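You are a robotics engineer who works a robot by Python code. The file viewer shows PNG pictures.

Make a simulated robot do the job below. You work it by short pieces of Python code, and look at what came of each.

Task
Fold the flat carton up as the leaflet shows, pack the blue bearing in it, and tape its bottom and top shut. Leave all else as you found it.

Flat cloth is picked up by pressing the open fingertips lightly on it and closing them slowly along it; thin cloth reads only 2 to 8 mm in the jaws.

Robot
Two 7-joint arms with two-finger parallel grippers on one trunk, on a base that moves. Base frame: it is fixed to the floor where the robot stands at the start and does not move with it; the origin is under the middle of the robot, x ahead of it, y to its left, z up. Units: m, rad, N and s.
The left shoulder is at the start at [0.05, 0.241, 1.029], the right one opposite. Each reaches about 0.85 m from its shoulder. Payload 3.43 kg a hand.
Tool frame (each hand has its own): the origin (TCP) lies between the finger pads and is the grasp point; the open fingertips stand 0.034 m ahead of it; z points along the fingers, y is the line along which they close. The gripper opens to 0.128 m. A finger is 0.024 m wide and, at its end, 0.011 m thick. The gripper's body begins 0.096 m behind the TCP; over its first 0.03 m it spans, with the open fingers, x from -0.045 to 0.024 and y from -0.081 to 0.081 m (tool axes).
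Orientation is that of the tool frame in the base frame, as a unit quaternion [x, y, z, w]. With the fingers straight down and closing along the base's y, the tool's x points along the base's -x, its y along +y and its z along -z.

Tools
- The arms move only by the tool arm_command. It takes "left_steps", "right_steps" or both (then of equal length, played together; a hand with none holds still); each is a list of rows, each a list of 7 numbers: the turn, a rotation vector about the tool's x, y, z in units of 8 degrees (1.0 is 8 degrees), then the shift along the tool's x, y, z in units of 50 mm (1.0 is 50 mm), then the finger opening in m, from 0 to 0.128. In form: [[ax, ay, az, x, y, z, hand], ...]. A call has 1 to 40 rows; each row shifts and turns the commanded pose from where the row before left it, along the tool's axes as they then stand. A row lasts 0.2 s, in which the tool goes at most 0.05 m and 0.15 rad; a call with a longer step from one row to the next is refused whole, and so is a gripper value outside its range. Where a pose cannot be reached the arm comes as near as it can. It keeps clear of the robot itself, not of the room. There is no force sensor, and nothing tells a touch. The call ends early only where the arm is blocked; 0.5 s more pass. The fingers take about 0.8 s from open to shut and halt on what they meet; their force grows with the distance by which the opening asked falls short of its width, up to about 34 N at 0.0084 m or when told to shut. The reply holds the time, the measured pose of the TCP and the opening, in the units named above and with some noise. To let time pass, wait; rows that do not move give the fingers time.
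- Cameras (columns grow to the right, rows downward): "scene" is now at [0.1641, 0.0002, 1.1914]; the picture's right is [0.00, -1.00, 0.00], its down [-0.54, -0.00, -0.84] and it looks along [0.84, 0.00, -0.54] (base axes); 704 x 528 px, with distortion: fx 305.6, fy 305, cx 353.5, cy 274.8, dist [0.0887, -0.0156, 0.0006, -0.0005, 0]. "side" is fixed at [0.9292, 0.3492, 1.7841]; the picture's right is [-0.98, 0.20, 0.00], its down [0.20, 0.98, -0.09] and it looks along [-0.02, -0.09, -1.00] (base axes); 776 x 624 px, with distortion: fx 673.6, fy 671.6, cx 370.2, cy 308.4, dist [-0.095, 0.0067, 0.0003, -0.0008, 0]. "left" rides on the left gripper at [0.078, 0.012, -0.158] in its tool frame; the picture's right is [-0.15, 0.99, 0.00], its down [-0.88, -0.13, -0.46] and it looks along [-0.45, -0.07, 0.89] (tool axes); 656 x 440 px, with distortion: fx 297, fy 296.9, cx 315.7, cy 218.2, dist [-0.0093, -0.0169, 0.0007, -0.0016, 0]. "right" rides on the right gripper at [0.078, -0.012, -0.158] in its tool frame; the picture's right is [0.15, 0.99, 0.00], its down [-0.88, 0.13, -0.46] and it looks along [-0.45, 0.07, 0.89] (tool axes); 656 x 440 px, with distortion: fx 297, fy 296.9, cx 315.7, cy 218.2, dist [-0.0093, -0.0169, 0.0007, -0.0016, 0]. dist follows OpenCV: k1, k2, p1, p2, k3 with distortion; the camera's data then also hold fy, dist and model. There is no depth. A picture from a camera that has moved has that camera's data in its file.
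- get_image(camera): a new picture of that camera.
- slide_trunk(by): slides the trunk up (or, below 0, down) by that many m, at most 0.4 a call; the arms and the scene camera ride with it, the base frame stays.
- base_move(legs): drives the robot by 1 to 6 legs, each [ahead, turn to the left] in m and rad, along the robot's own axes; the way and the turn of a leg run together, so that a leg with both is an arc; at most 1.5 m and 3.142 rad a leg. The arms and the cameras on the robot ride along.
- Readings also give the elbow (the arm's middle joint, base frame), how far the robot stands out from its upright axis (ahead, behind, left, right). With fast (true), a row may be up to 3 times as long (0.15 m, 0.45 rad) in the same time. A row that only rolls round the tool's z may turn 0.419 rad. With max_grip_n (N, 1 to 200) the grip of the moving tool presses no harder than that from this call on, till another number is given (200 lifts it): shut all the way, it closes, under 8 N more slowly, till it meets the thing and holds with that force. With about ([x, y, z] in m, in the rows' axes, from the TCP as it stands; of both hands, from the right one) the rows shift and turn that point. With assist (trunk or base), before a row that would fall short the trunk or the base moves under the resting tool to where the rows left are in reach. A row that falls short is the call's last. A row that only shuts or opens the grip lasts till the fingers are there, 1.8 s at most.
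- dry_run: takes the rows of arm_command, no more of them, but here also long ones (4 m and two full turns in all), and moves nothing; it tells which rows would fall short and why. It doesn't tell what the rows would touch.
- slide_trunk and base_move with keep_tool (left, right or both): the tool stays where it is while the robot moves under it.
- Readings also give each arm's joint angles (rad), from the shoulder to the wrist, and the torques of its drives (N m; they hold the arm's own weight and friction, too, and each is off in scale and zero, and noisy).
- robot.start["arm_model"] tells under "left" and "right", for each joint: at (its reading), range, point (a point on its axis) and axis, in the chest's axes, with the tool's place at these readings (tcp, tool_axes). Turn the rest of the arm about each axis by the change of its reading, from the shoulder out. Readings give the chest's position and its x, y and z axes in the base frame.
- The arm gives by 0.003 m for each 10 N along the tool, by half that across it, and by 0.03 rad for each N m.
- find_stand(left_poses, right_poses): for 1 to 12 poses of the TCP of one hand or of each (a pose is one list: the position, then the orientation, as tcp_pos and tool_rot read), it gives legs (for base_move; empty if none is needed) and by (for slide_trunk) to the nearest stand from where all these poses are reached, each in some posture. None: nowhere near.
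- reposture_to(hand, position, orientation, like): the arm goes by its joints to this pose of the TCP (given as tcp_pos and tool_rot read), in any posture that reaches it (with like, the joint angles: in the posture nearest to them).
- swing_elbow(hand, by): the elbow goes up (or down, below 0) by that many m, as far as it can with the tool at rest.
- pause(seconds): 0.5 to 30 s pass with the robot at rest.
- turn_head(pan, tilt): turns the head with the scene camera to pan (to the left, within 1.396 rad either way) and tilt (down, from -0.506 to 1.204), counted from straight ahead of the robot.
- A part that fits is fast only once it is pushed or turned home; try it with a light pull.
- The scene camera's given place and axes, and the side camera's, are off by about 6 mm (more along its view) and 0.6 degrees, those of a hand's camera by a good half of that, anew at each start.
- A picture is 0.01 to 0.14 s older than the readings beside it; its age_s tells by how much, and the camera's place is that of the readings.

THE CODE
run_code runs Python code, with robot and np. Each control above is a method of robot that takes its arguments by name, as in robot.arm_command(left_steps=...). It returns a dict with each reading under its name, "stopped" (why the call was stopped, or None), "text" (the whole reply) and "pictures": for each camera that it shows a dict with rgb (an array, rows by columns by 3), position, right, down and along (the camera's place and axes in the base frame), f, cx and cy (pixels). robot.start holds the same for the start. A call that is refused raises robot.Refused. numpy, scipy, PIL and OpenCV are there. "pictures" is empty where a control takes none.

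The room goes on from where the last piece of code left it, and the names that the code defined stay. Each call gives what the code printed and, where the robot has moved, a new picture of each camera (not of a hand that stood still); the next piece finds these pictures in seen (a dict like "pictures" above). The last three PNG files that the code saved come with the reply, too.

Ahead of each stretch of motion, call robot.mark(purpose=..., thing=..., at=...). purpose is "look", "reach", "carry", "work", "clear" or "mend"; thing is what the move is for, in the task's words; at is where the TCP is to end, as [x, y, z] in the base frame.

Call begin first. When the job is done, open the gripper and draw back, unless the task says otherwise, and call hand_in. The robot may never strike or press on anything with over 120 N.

Request:
begin()

```text
The code runs in /workdir/runs/start0.
t: 0.0
left_tcp_pos: [0.4183, 0.1391, 1.0061]
left_tool_rot: [0.0, 1.0, 0.0, 0.0]
left_opening: 0.1281
left_joint angles: [1.925, 0.569, -1.339, 1.676, 1.936, -1.944, 1.213]
left_joint torques: [8.88, 0.37, 5.37, -1.42, -0.01, 0.03, -0.05]
left_elbow: [0.3027, 0.3938, 1.1261]
right_tcp_pos: [0.2893, -0.0973, 0.989]
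right_tool_rot: [0.001, 1.0, 0.0, -0.001]
right_opening: 0.128
right_joint angles: [1.918, 0.531, -1.21, 2.089, -1.023, 1.857, -1.445]
right_joint torques: [7.47, -0.67, 6.6, -2.27, 0.07, -0.07, -0.08]
right_elbow: [0.31, -0.3804, 1.1296]
trunk travel left (down, up): [-0.2, 0.201]
robot x, y, heading: [-0.0024, -0.0015, -0.001]
stands out: [0.463, 0.28, 0.458, 0.448]
chest position: [-0.0002, 0.0003, 1.0279]
chest axes: [[1.0, 0.0, 0.0], [0.0, 1.0, 0.0], [0.0, 0.0, 1.0]]
head pan, tilt: [0.002, 0.574]
at 0 s; pictures: scene, right, left, side
```

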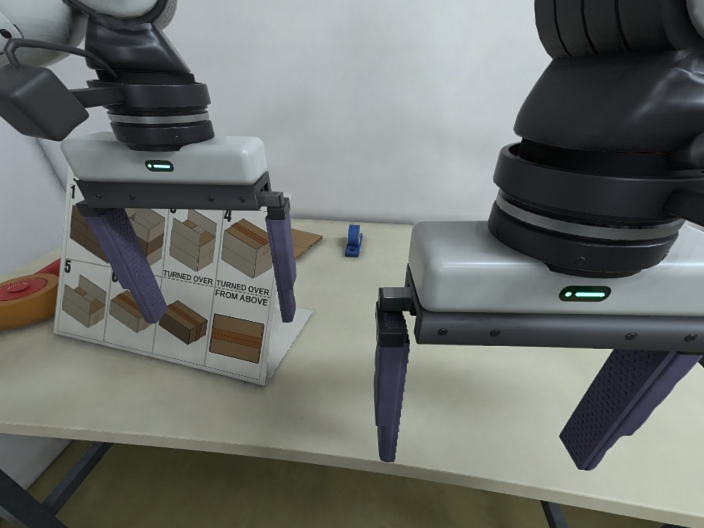

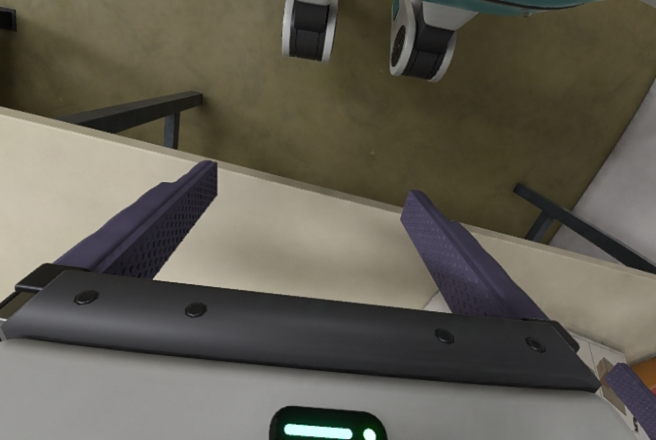

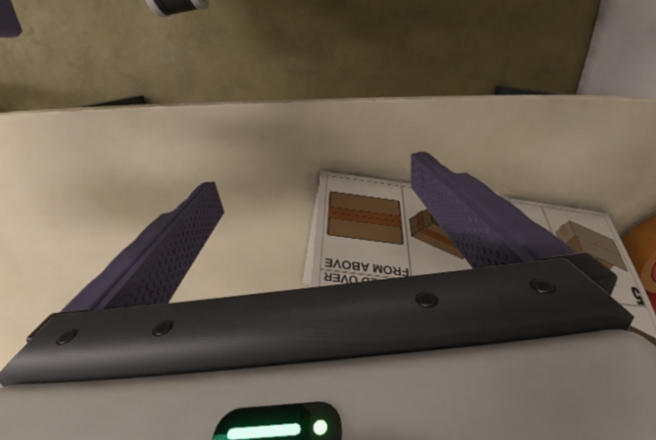

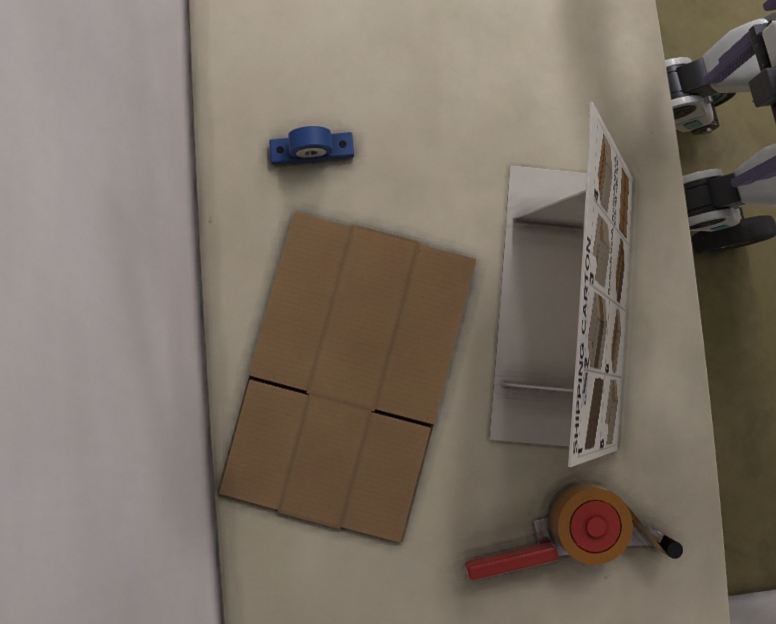

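```python
import os, json
from PIL import Image
print(os.getcwd(), os.listdir('.'))
st=robot.start
for k,v in st.items():
    if k=='pictures':
        for c,p in v.items():
            print(c,{a:(b if a!='rgb' else b.shape) for a,b in p.items()})
    elif k!='text': print(k,v)
P=st['pictures']
Image.fromarray(P['scene']['rgb']).crop((0,150,352,414)).resize((1408,1056),Image.LANCZOS).save('a.png')
Image.fromarray(P['side']['rgb']).resize((1552,1248),Image.LANCZOS).save('b.png')
```

```text
/workdir/runs/start0 ['now.json', '.link', '.new', '.mark', '.shown', 'printed.txt', 'pics']
stopped None
t 0.0
left_tcp_pos [0.4183, 0.1391, 1.0061]
left_tool_rot [0.0, 1.0, 0.0, 0.0]
left_opening 0.1281
left_joint angles [1.925, 0.569, -1.339, 1.676, 1.936, -1.944, 1.213]
left_joint torques [8.88, 0.37, 5.37, -1.42, -0.01, 0.03, -0.05]
left_elbow [0.3027, 0.3938, 1.1261]
right_tcp_pos [0.2893, -0.0973, 0.989]
right_tool_rot [0.001, 1.0, 0.0, -0.001]
right_opening 0.128
right_joint angles [1.918, 0.531, -1.21, 2.089, -1.023, 1.857, -1.445]
right_joint torques [7.47, -0.67, 6.6, -2.27, 0.07, -0.07, -0.08]
right_elbow [0.31, -0.3804, 1.1296]
trunk travel left (down, up) [-0.2, 0.201]
robot x, y, heading [-0.0024, -0.0015, -0.001]
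stands out [0.463, 0.28, 0.458, 0.448]
chest position [-0.0002, 0.0003, 1.0279]
chest axes [[1.0, 0.0, 0.0], [0.0, 1.0, 0.0], [0.0, 0.0, 1.0]]
head pan, tilt [0.002, 0.574]
scene {'position': array([1.6410e-01, 2.0000e-04, 1.1914e+00]), 'right': array([ 0.0015, -1.    ,  0.    ]), 'down': array([-5.432e-01, -8.000e-04, -8.396e-01]), 'along': array([ 0.8396,  0.0013, -0.5432]), 'f': 305.6, 'cx': 353.5, 'cy': 274.8, 'fy': 305.0, 'dist': array([ 0.0887, -0.0156,  0.0006, -0.0005,  0.    ]), 'model': 'radial', 'age_s': 0.087, 'rgb': (528, 704, 3)}
right {'position': array([ 0.2102, -0.1091,  1.147 ]), 'right': array([-0.146 ,  0.9893,  0.0016]), 'down': array([0.8804, 0.1291, 0.4562]), 'along': array([ 0.4512,  0.0681, -0.8899]), 'f': 297.0, 'cx': 315.7, 'cy': 218.2, 'fy': 296.9, 'dist': array([-0.0093, -0.0169,  0.0007, -0.0016,  0.    ]), 'model': 'radial', 'age_s': 0.079, 'rgb': (440, 656, 3)}
left {'position': array([0.3406, 0.1495, 1.1648]), 'right': array([ 0.1476,  0.9891, -0.0024]), 'down': array([ 0.8807, -0.1303,  0.4553]), 'along': array([ 0.45  , -0.0694, -0.8903]), 'f': 297.0, 'cx': 315.7, 'cy': 218.2, 'fy': 296.9, 'dist': array([-0.0093, -0.0169,  0.0007, -0.0016,  0.    ]), 'model': 'radial', 'age_s': 0.07, 'rgb': (440, 656, 3)}
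side {'position': array([0.9292, 0.3492, 1.7841]), 'right': array([-0.9803,  0.1975,  0.    ]), 'down': array([ 0.1966,  0.9761, -0.0929]), 'along': array([-0.0184, -0.0911, -0.9957]), 'f': 673.6, 'cx': 370.2, 'cy': 308.4, 'fy': 671.6, 'dist': array([-0.095 ,  0.0067,  0.0003, -0.0008,  0.    ]), 'model': 'radial', 'age_s': 0.09, 'rgb': (624, 776, 3)}
arm_model {'left': {'at': [1.92423, 0.56968, -1.33867, 1.67604, 1.93522, -1.94377, 1.21248], 'range': [[-1.15192, 2.96706], [-0.40143, 2.56563], [-2.56563, 2.56563], [0.03491, 2.51327], [-2.86234, 2.86234], [-2.00713, 2.00713], [-3.00197, 3.00197]], 'point': [[0.05, 0.1767, 0.0], [0.05, 0.2411, 0.0], [0.1235, 0.2913, 0.0271], [0.3032, 0.3919, 0.0983], [0.3512, 0.3173, 0.14], [0.418, 0.1395, 0.2144], [0.418, 0.1394, 0.1594]], 'axis': [[0.0, -1.0, 0.0], [-0.3462, 0.0, 0.9382], [-0.7901, -0.5393, -0.2915], [0.4533, -0.1938, -0.87], [-0.3274, 0.8716, -0.3647], [-0.9362, -0.3516, 0.0002], [0.0001, 0.0005, 1.0]], 'slides': [False, False, False, False, False, False, False], 'tcp': [0.418, 0.1393, -0.0216], 'tool_axes': [[-1.0, -0.001, 0.0001], [-0.001, 1.0, -0.0005], [-0.0001, -0.0005, -1.0]]}, 'right': {'at': [1.91847, 0.53075, -1.20864, 2.08881, -1.02224, 1.8579, -1.44548], 'range': [[-1.15192, 2.96706], [-0.40143, 2.56563], [-2.56563, 2.56563], [0.03491, 2.51327], [-2.86234, 2.86234], [-2.00713, 2.00713], [-3.00197, 3.00197]], 'point': [[0.05, -0.1768, 0.0], [0.05, -0.2412, 0.0], [0.1254, -0.2882, 0.0273], [0.3078, -0.382, 0.101], [0.3137, -0.2914, 0.1382], [0.2893, -0.0974, 0.1962], [0.2893, -0.0973, 0.1412]], 'axis': [[0.0, -1.0, 0.0], [0.3407, 0.0, -0.9402], [0.8108, -0.5062, 0.2938], [-0.4872, -0.3055, 0.8181], [-0.1196, 0.9513, 0.284], [-0.9922, -0.1247, 0.0], [-0.0001, 0.0009, -1.0]], 'slides': [False, False, False, False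, False, False, False], 'tcp': [0.2892, -0.0972, -0.0398], 'tool_axes': [[-1.0, 0.0003, 0.0001], [0.0003, 1.0, 0.0009], [-0.0001, 0.0009, -1.0]]}}
at 0 s; pictures: a.png, b.png
```

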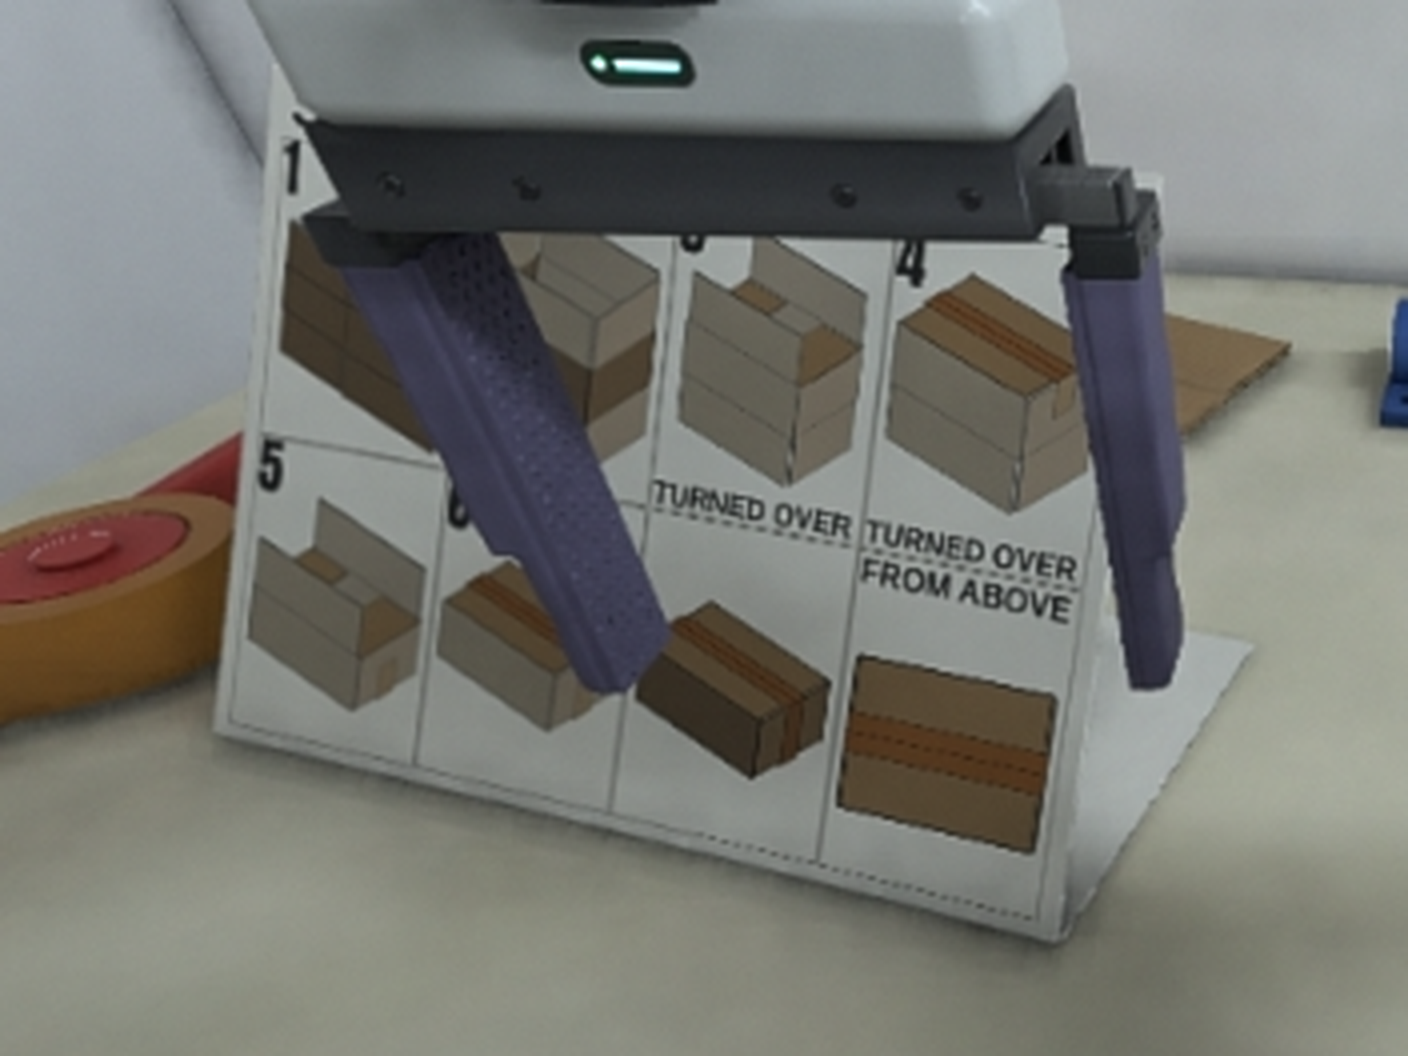

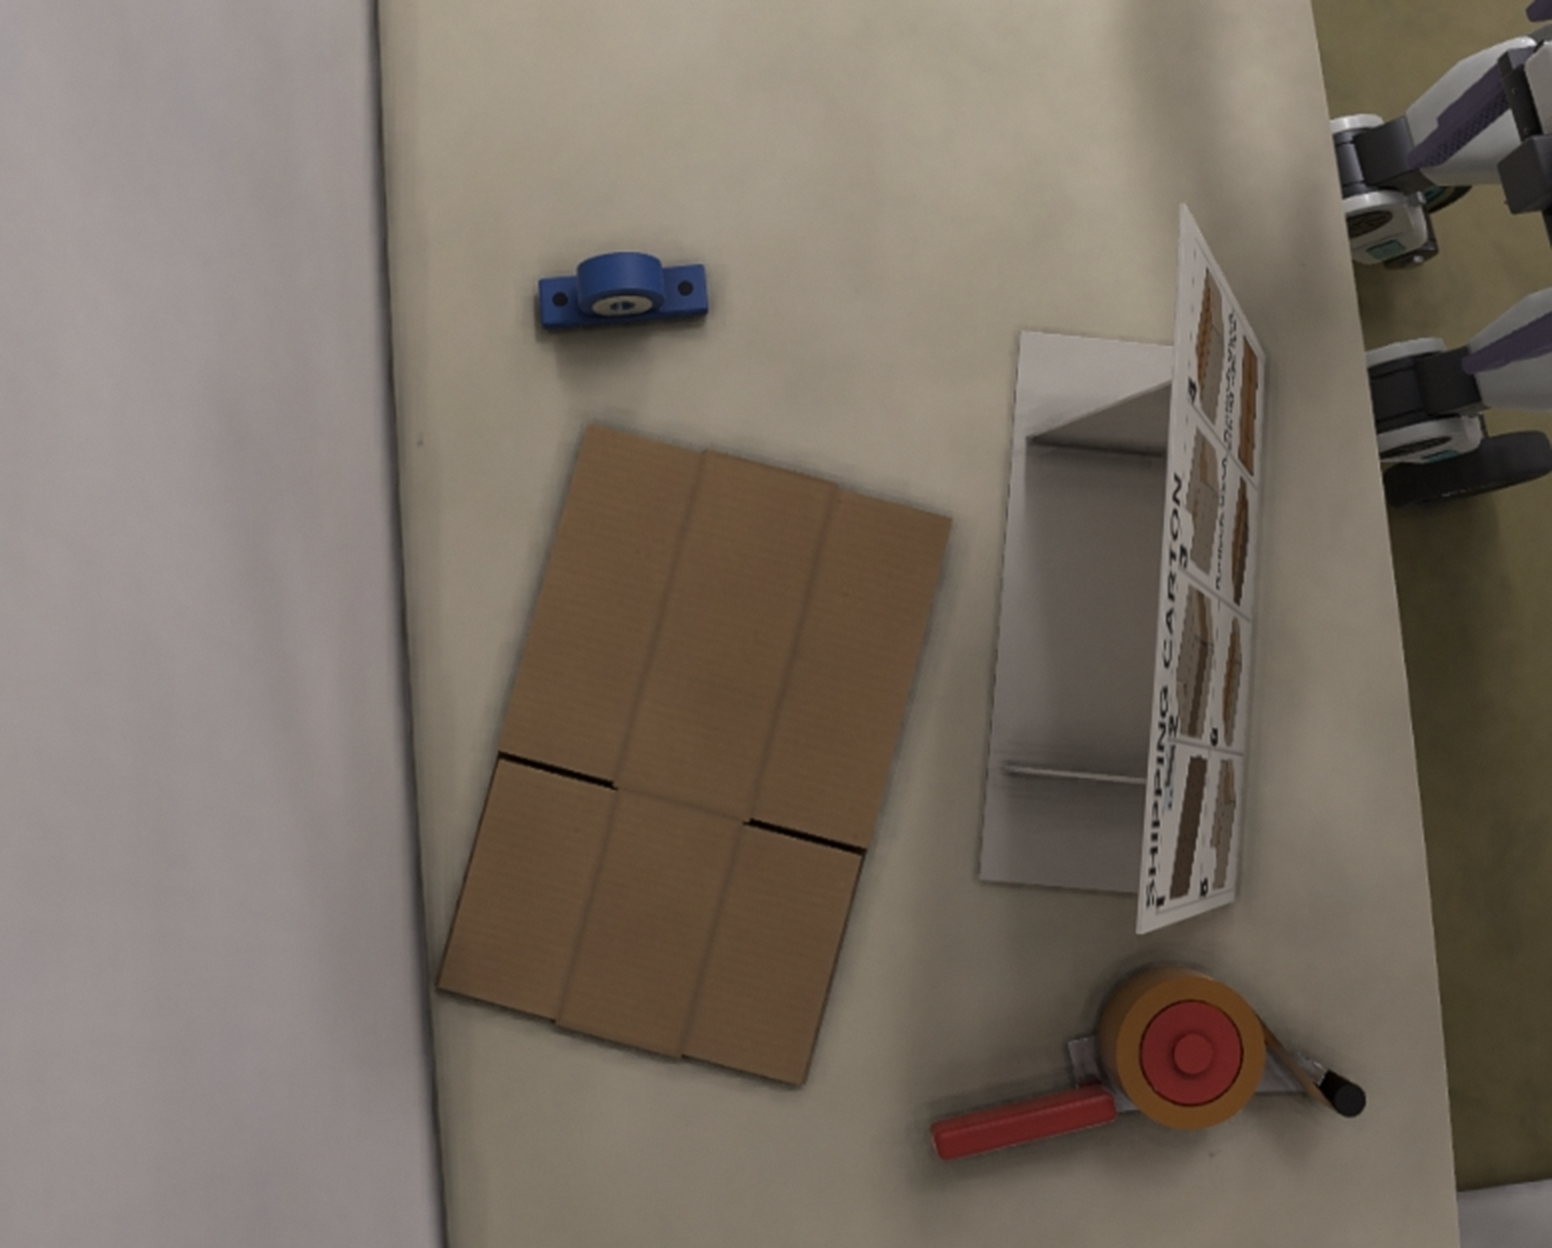

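```python
import cv2
from scipy.spatial.transform import Rotation as Rot
from PIL import ImageDraw
np.set_printoptions(precision=4,suppress=True,linewidth=160)
def KD(p):
    return np.array([[p['f'],0,p['cx']],[0,p['fy'],p['cy']],[0,0,1.]]),np.array(p['dist'],float)
def camR(p):
    M=np.array([p['right'],p['down'],p['along']],float); u,s,vt=np.linalg.svd(M); return u@vt
def ray(p,uv):
    K,D=KD(p)
    n=cv2.undistortPointsIter(np.array([[uv]],float),K,D,None,None,(cv2.TERM_CRITERIA_COUNT|cv2.TERM_CRITERIA_EPS,50,1e-9))[0,0]
    d=camR(p).T@np.array([n[0],n[1],1.]); return np.array(p['position'],float),d/np.linalg.norm(d)
def proj(p,X):
    K,D=KD(p); X=np.atleast_2d(np.array(X,float))
    Xc=(X-p['position'])@camR(p).T
    uv,_=cv2.projectPoints(Xc,np.zeros(3),np.zeros(3),K,D); return uv[:,0,:]
def onz(p,uv,z):
    o,d=ray(p,uv); return o+d*(z-o[2])/d[2]
def tri(*obs):
    A=np.zeros((3,3));b=np.zeros(3);rs=[]
    for p,uv in obs:
        o,d=ray(p,uv);M=np.eye(3)-np.outer(d,d);A+=M;b+=M@o;rs.append((o,M))
    X=np.linalg.solve(A,b); return X,[round(float(np.linalg.norm(M@(X-o))),4) for o,M in rs]
def crop(p,box,s,name,grid=None,pts=None):
    im=Image.fromarray(p['rgb'] if isinstance(p,dict) else p).crop(box); im=im.resize((int(im.width*s),int(im.height*s)),Image.BICUBIC)
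    d=ImageDraw.Draw(im)
    if grid:
        for x in range((box[0]//grid+1)*grid,box[2],grid):
            X=(x+.5-box[0])*s; d.line([X,0,X,8],fill=(255,255,0)); d.text((X+2,8),str(x),fill=(255,255,0))
            for y in range((box[1]//grid+1)*grid,box[3],grid):
                Y=(y+.5-box[1])*s; d.ellipse([X-1,Y-1,X+1,Y+1],fill=(255,255,0))
        for y in range((box[1]//grid+1)*grid,box[3],grid):
            Y=(y+.5-box[1])*s; d.line([0,Y,8,Y],fill=(255,255,0)); d.text((10,Y-5),str(y),fill=(255,255,0))
    if pts is not None:
        for q in pts:
            X=(q[0]+.5-box[0])*s;Y=(q[1]+.5-box[1])*s; d.ellipse([X-3,Y-3,X+3,Y+3],outline=(0,255,0))
    im.save(name)
def avg(cam,n=6):
    ps=[robot.get_image(camera=cam)['pictures'][cam] for i in range(n)]
    p=dict(ps[-1]); p['rgb']=np.clip(np.mean([q['rgb'].astype(float) for q in ps],0),0,255).astype(np.uint8); return p
S0=avg('side');C0=avg('scene');L0=avg('left')
crop(S0,(440,460,700,600),6,'a.png',20)
crop(C0,(0,160,400,410),4,'b.png',20)
crop(S0,(200,100,500,560),3,'c.png',20)
```

```text
at 0 s; pictures: a.png, b.png, c.png
```

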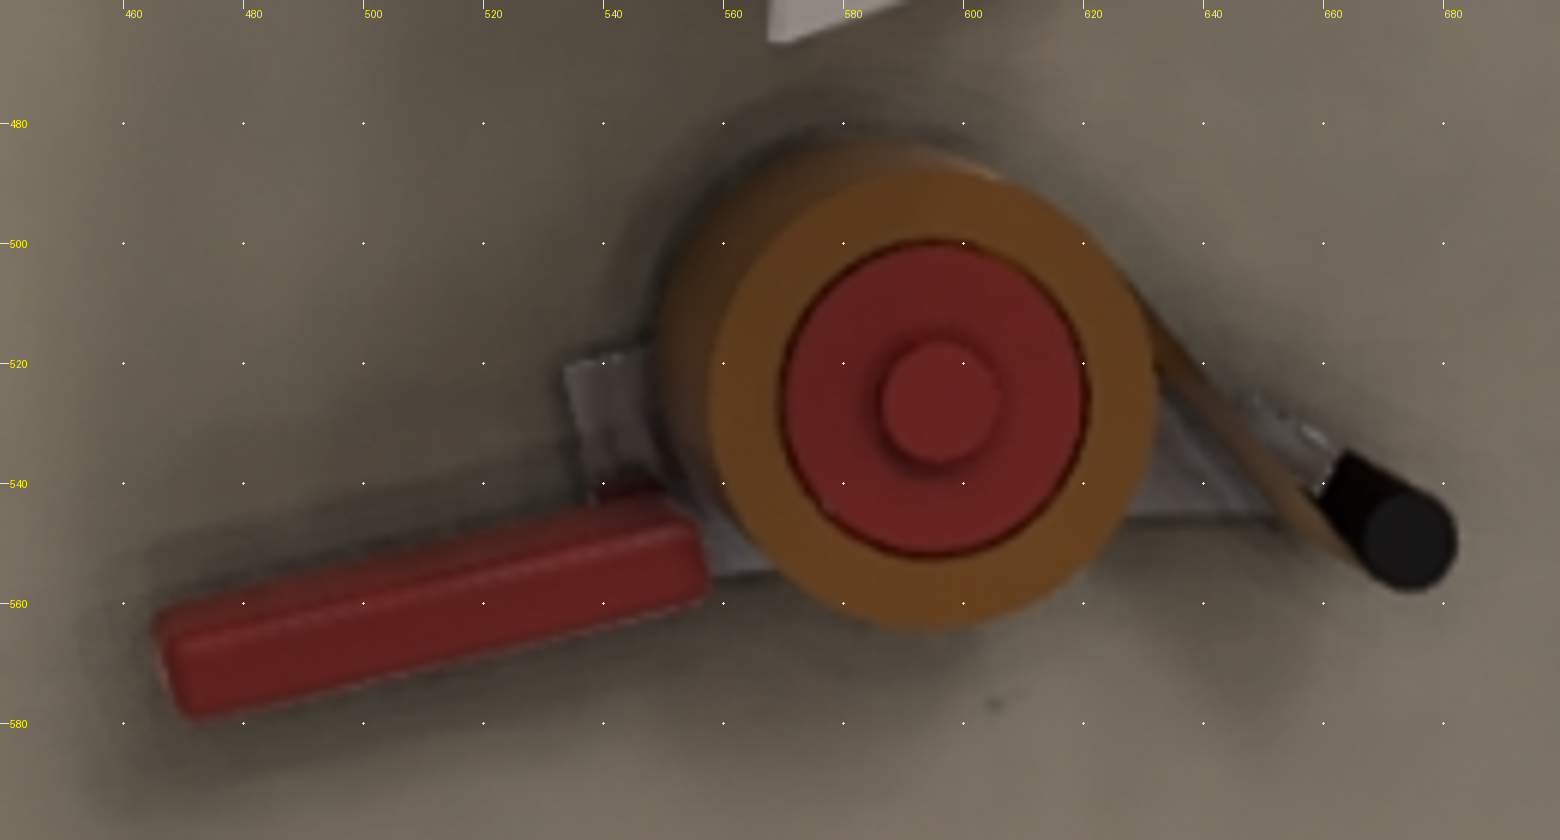

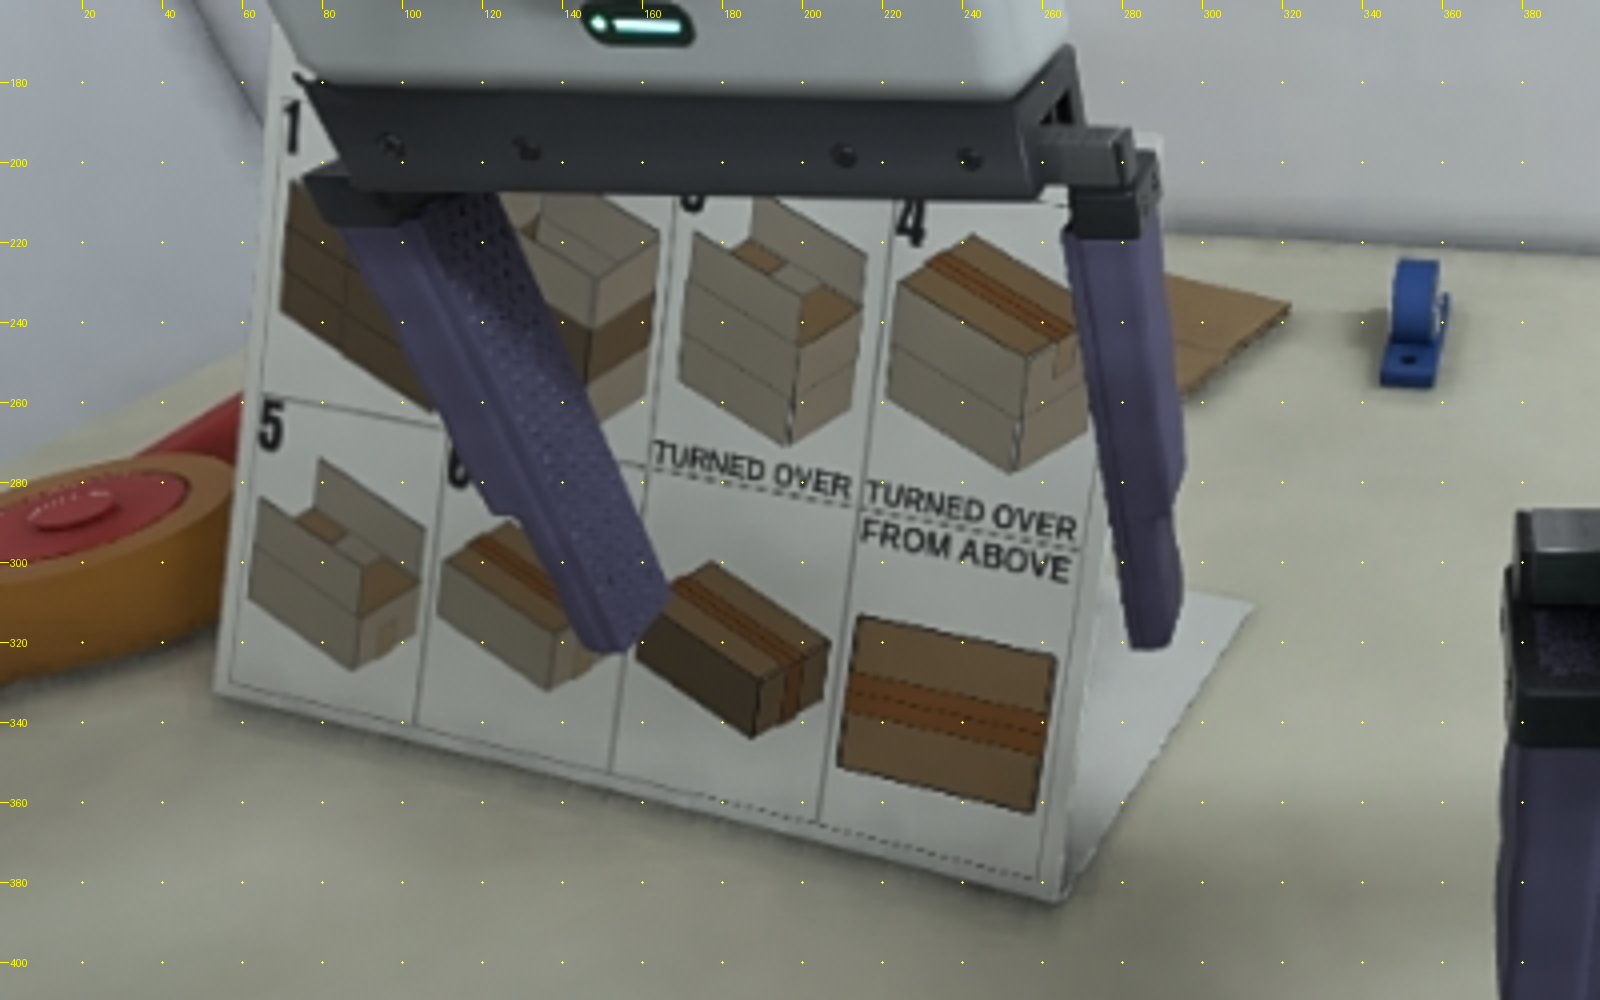

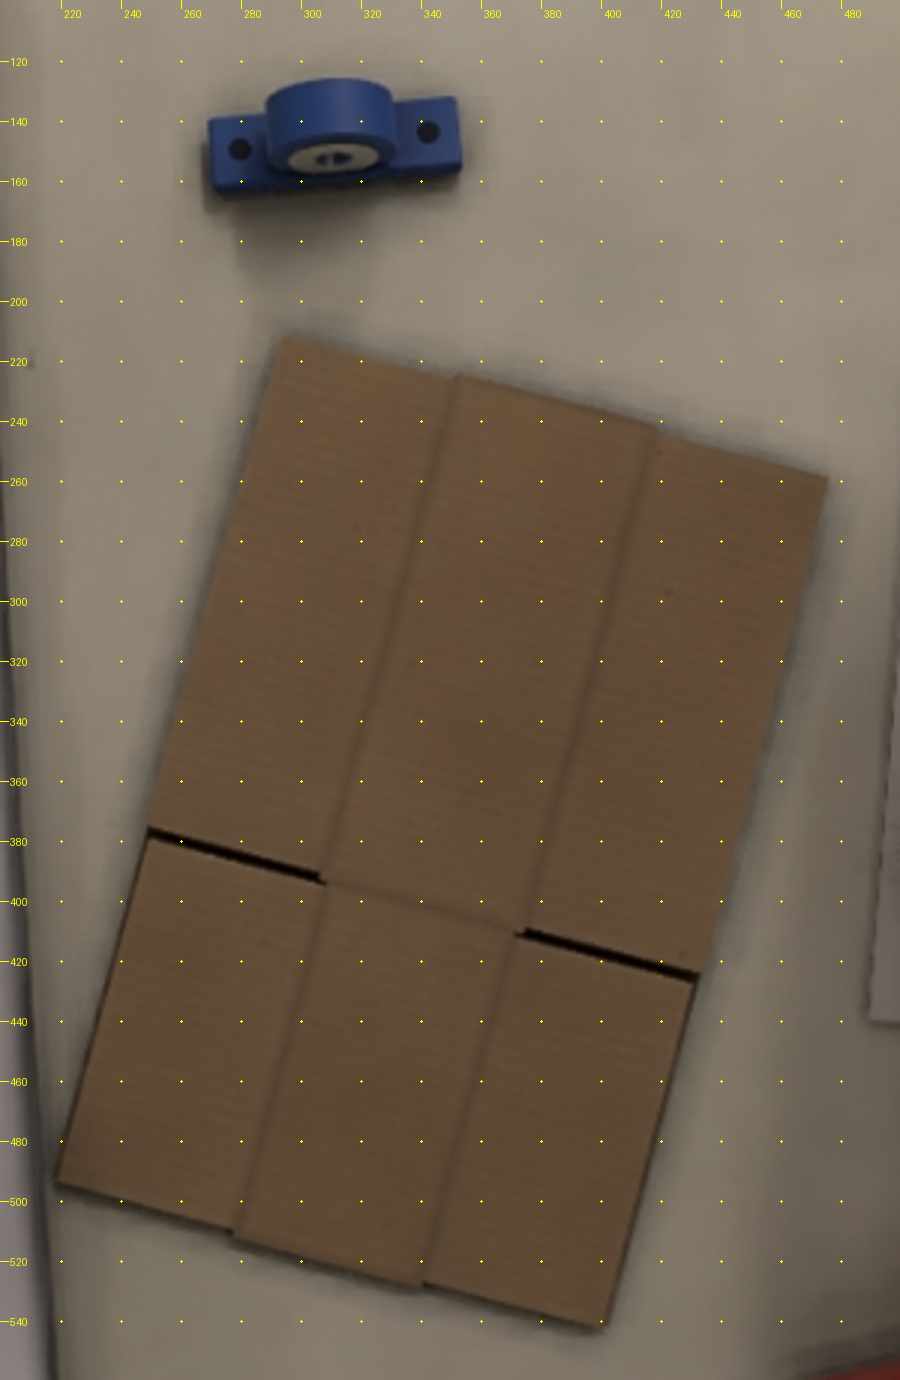

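```python
print('leaflet base far right',tri((S0,(510,165.5)),(C0,(312.5,310.5))))
print('leaflet front right',tri((S0,(633,176)),(C0,(264.5,385)),(L0,(321,170))))
print('leaflet front left',tri((S0,(617,450)),(C0,(52.5,332.5)),(L0,(607,214))))
print('leaflet top right',tri((S0,(591.5,101.5)),(C0,(289.5,192.5))))
print('leaflet top left',tri((S0,(568.5,466.5)),(C0,(67.5,165))))
print('carton corner',tri((S0,(293.5,211.5)),(C0,(322,235.5))))
print('bearing hole',tri((S0,(342,143.3)),(C0,(351.7,249))))
print('tape knob',tri((S0,(596,526)),(C0,(16.5,285.5))))
for z in (0.72,0.74,0.76):
    print(z)
    for n,uv in dict(A=(293.5,211.5),B=(475.5,258.8),C=(400.5,542.7),D=(218,493.3),a1=(352,224),a2=(418,241),m1=(308,393),m2=(373,411),c1=(277,512),c2=(340,528.5),s1=(249,377),s2=(432,425)).items():
        print(n,onz(S0,uv,z))
```

```text
leaflet base far right (array([0.6566, 0.0847, 0.785 ]), [0.0011, 0.0011])
leaflet front right (array([0.4689, 0.1368, 0.787 ]), [0.0029, 0.0049, 0.0067])
leaflet front left (array([0.5917, 0.5387, 0.7882]), [0.0022, 0.0043, 0.0061])
leaflet top right (array([0.6162, 0.0958, 1.0451]), [0.0003, 0.0003])
leaflet top left (array([0.738 , 0.4944, 1.0458]), [0.0007, 0.0007])
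carton corner (array([0.9944, 0.0939, 0.7945]), [0.0015, 0.0015])
bearing hole (array([0.9029, 0.005 , 0.798 ]), [0.0013, 0.0013])
tape knob (array([0.664 , 0.624 , 0.8442]), [0.0003, 0.0003])
0.72
A [0.9997 0.073  0.72  ]
B [0.7283 0.2067 0.72  ]
C [0.9357 0.6208 0.72  ]
D [1.2005 0.4905 0.72  ]
a1 [0.9112 0.1121 0.72  ]
a2 [0.8129 0.1602 0.72  ]
m1 [1.0318 0.3638 0.72  ]
m2 [0.9372 0.4115 0.72  ]
c1 [1.115  0.5365 0.72  ]
c2 [1.0236 0.5805 0.72  ]
s1 [1.1185 0.321  0.72  ]
s2 [0.8509 0.4514 0.72  ]
0.74
A [0.9984 0.0782 0.74  ]
B [0.7321 0.2094 0.74  ]
C [0.9356 0.6157 0.74  ]
D [1.1954 0.4878 0.74  ]
a1 [0.9116 0.1165 0.74  ]
a2 [0.8151 0.1638 0.74  ]
m1 [1.0299 0.3636 0.74  ]
m2 [0.9371 0.4104 0.74  ]
c1 [1.1115 0.533  0.74  ]
c2 [1.0218 0.5762 0.74  ]
s1 [1.1149 0.3215 0.74  ]
s2 [0.8524 0.4495 0.74  ]
0.76
A [0.9971 0.0834 0.76  ]
B [0.7358 0.212  0.76  ]
C [0.9355 0.6106 0.76  ]
D [1.1903 0.4852 0.76  ]
a1 [0.9119 0.121  0.76  ]
a2 [0.8172 0.1673 0.76  ]
m1 [1.0279 0.3633 0.76  ]
m2 [0.9369 0.4092 0.76  ]
c1 [1.108  0.5295 0.76  ]
c2 [1.02   0.5718 0.76  ]
s1 [1.1114 0.322  0.76  ]
s2 [0.8539 0.4476 0.76  ]
at 0 s; pictures: none, as the robot has not moved
```

```python
ZT=0.785
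for n,uv in dict(far0=(190,0),far1=(222,620),near0=(656,0),near1=(688,220),near2=(729,620)).items(): print(n,onz(S0,uv,ZT))
for uv in [(0,424),(350,458),(700,504),(400,224),(690,224),(10,270)]: print('scene',uv,onz(C0,uv,ZT))
R0=P['right']
for uv in [(0,108),(300,183),(650,268)]: print('right',uv,onz(R0,uv,ZT))
print('feet',onz(R0,(200,98),0.03),onz(R0,(516,188),0.03),onz(R0,(308,62),0.04),onz(R0,(425,80),0.04), onz(R0,(656,75),0.0),onz(R0,(548,243),0.0))
for n,uv in dict(A=(293.5,211.5),B=(475.5,258.8),C=(400.5,542.7),D=(218,493.3),a1=(352,224),a2=(418,241),m1=(308,393),m2=(373,411),c1=(277,512),c2=(340,528.5)).items(): print(n,onz(S0,uv,0.793))
for n,(uv,z) in dict(h0=((556,553),.83),h1=((469,573),.83),knob=((596,526),.845),roller=((674.5,550),.84),lf=((489,440),ZT),b1=((342,143.3),.798),b2=((279.3,149),.798)).items(): print(n,onz(S0,uv,z))
g=S0['rgb'].astype(float); g=np.clip((g/255)**0.7*300,0,255).astype(np.uint8)
crop(g,(620,495,700,570),14,'a.png',10)
crop(g,(560,90,645,480),4,'b.png')
im=Image.open('b.png').rotate(-90,expand=True); im=im.resize((im.width,im.height*2)); im.save('b.png')
crop(C0,(280,215,380,275),12,'c.png',10)
```

```text
far0 [ 1.0953 -0.2873  0.785 ]
far1 [1.2138 0.6652 0.785 ]
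near0 [ 0.3556 -0.1453  0.785 ]
near1 [0.4016 0.2198 0.785 ]
near2 [0.4752 0.8262 0.785 ]
scene (0, 424) [0.4273 0.469  0.785 ]
scene (350, 458) [0.3697 0.0048 0.785 ]
scene (700, 504) [ 0.3352 -0.3753  0.785 ]
scene (400, 224) [ 1.0998 -0.1509  0.785 ]
scene (690, 224) [ 1.0754 -1.0065  0.785 ]
scene (10, 270) [0.8125 0.799  0.785 ]
right (0, 108) [ 0.3019 -0.474   0.785 ]
right (300, 183) [ 0.3461 -0.1089  0.785 ]
right (650, 268) [0.404  0.4594 0.785 ]
feet [ 0.366  -0.4941  0.03  ] [0.5214 0.7621 0.03  ] [ 0.1998 -0.1341  0.04  ] [0.194 0.267 0.04 ] [0.0141 1.1457 0.    ] [0.7625 1.0591 0.    ]
A [0.9949 0.092  0.793 ]
B [0.7421 0.2165 0.793 ]
C [0.9353 0.6021 0.793 ]
D [1.1818 0.4808 0.793 ]
a1 [0.9125 0.1283 0.793 ]
a2 [0.8209 0.1732 0.793 ]
m1 [1.0248 0.3628 0.793 ]
m2 [0.9367 0.4073 0.793 ]
c1 [1.1022 0.5237 0.793 ]
c2 [1.0171 0.5647 0.793 ]
h0 [0.724  0.6525 0.83  ]
h1 [0.8498 0.6537 0.83  ]
knob [0.6645 0.6235 0.845 ]
roller [0.5592 0.6832 0.84  ]
lf [0.7777 0.4837 0.785 ]
b1 [0.9031 0.0037 0.798 ]
b2 [ 0.9979 -0.0066  0.798 ]
at 0 s; pictures: a.png, b.png, c.png
```

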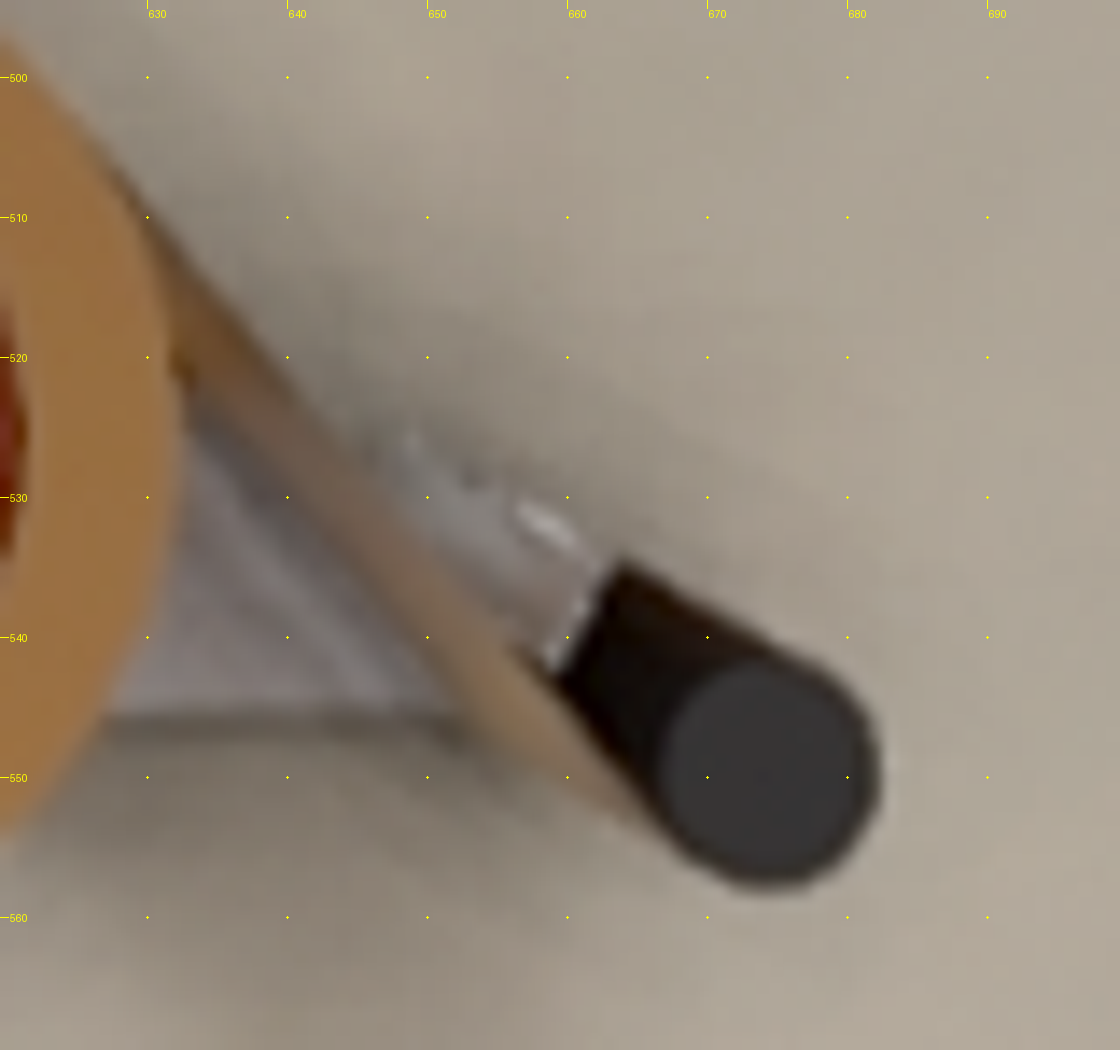

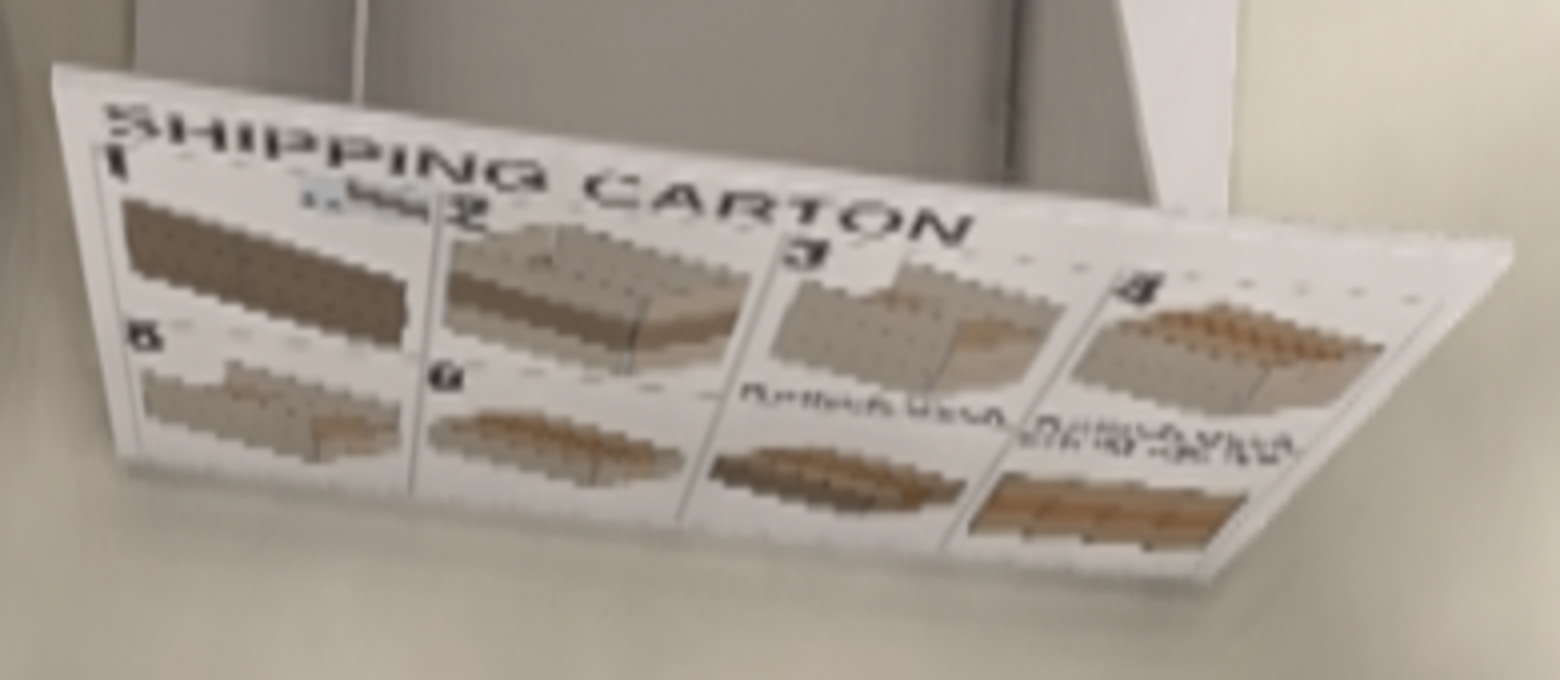

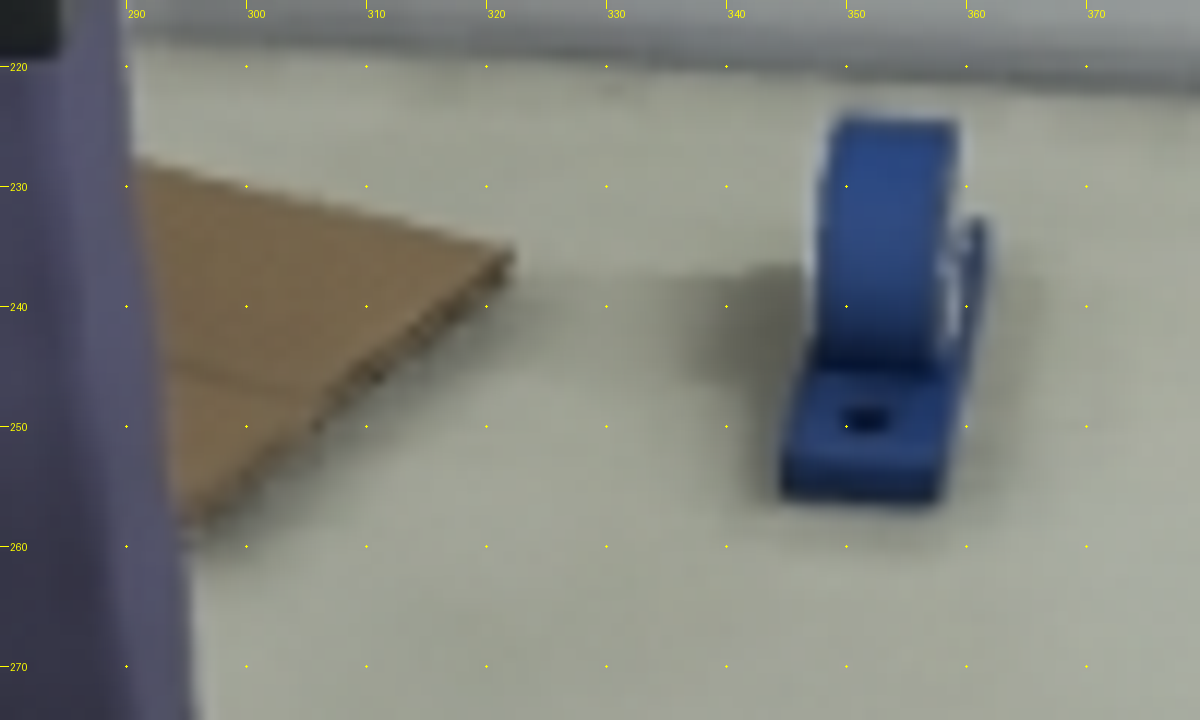

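```python
from scipy.optimize import least_squares
from scipy.spatial.transform import Slerp
AM=st['arm_model']
def fk(h,q,chest=None):
    m=AM[h]; R=np.eye(3); t=np.zeros(3); pts=[]
    for i in range(7):
        a=np.array(m['axis'][i]);a=a/np.linalg.norm(a); p=np.array(m['point'][i]); pts.append(R@p+t)
        Ri=Rot.from_rotvec(a*(q[i]-m['at'][i])).as_matrix()
        t=t+R@(p-Ri@p); R=R@Ri
    P_=R@np.array(m['tcp'])+t; Rt=R@np.array(m['tool_axes']).T; pts=np.array(pts)
    if chest is not None:
        c,A=chest; P_=A@P_+c; Rt=A@Rt; pts=pts@A.T+c
    return P_,Rt,pts
def Rz(a): return Rot.from_euler('z',a,degrees=True).as_matrix()
def Ry(a): return Rot.from_euler('y',a,degrees=True).as_matrix()
def Rx(a): return Rot.from_euler('x',a,degrees=True).as_matrix()
def mkchest(x,y,hd,z=1.028): return np.array([x,y,z]),Rz(hd)
def ik(h,p,R,chest,q0,w=0.02):
    rg=np.array(AM[h]['range']); q0=np.clip(np.array(q0,float),rg[:,0]+.031,rg[:,1]-.031)
    def f(q):
        P_,Rt,_=fk(h,q,chest); return np.r_[(P_-p)*10,Rot.from_matrix(R.T@Rt).as_rotvec()*2,w*(q-q0)]
    s=least_squares(f,q0,bounds=(rg[:,0]+.03,rg[:,1]-.03)); r=f(s.x)
    return s.x,np.linalg.norm(r[:3])/10,np.linalg.norm(r[3:6])/2
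def axes(z,x=None,y=None):
    z=np.array(z,float);z/=np.linalg.norm(z)
    if x is not None:
        x=np.array(x,float);x=x-z*(x@z);x/=np.linalg.norm(x);y=np.cross(z,x)
    else:
        y=np.array(y,float);y=y-z*(y@z);y/=np.linalg.norm(y);x=np.cross(y,z)
    return np.array([x,y,z]).T
DOWN=np.diag([-1.,1,-1])
last=dict(st)
def meas(h,r=None):
    r=r or last; return np.array(r[h+'_tcp_pos']),Rot.from_quat(r[h+'_tool_rot']).as_matrix()
def chestnow(): return np.array(last['chest position']),np.array(last['chest axes']).T
print(fk('left',st['left_joint angles'],chestnow())[0],fk('right',st['right_joint angles'],chestnow())[0])
r=robot.dry_run(left_steps=[[0,0,0,-2,3,-1,0.1]]); print(r['text']); print({k:v for k,v in r.items() if k not in('text',)})
q=lambda R:list(Rot.from_matrix(R).as_quat())
r=robot.find_stand(left_poses=[[0.745,0.653,0.83]+q(DOWN),[0.745,0.653,1.0]+q(DOWN)]); print(r['text'])
r=robot.find_stand(left_poses=[[0.745,0.653,0.83]+q(DOWN)],right_poses=[[0.95,0,0.83]+q(Ry(-30)@DOWN)]); print(r['text'])
```

```text
[0.4176 0.1394 1.0065] [ 0.2892 -0.0969  0.9876]
every row is in reach
{'stopped': None, 'every row is in reach': '', 'pictures': {}}
legs: [[0.0, 0.927], [0.375, 0.0], [0.0, -0.927]]
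by: 0.1
legs: [[0.0, 0.927], [0.375, 0.0], [0.0, -0.927]]
by: 0.0
at 0 s; pictures: scene, side
```

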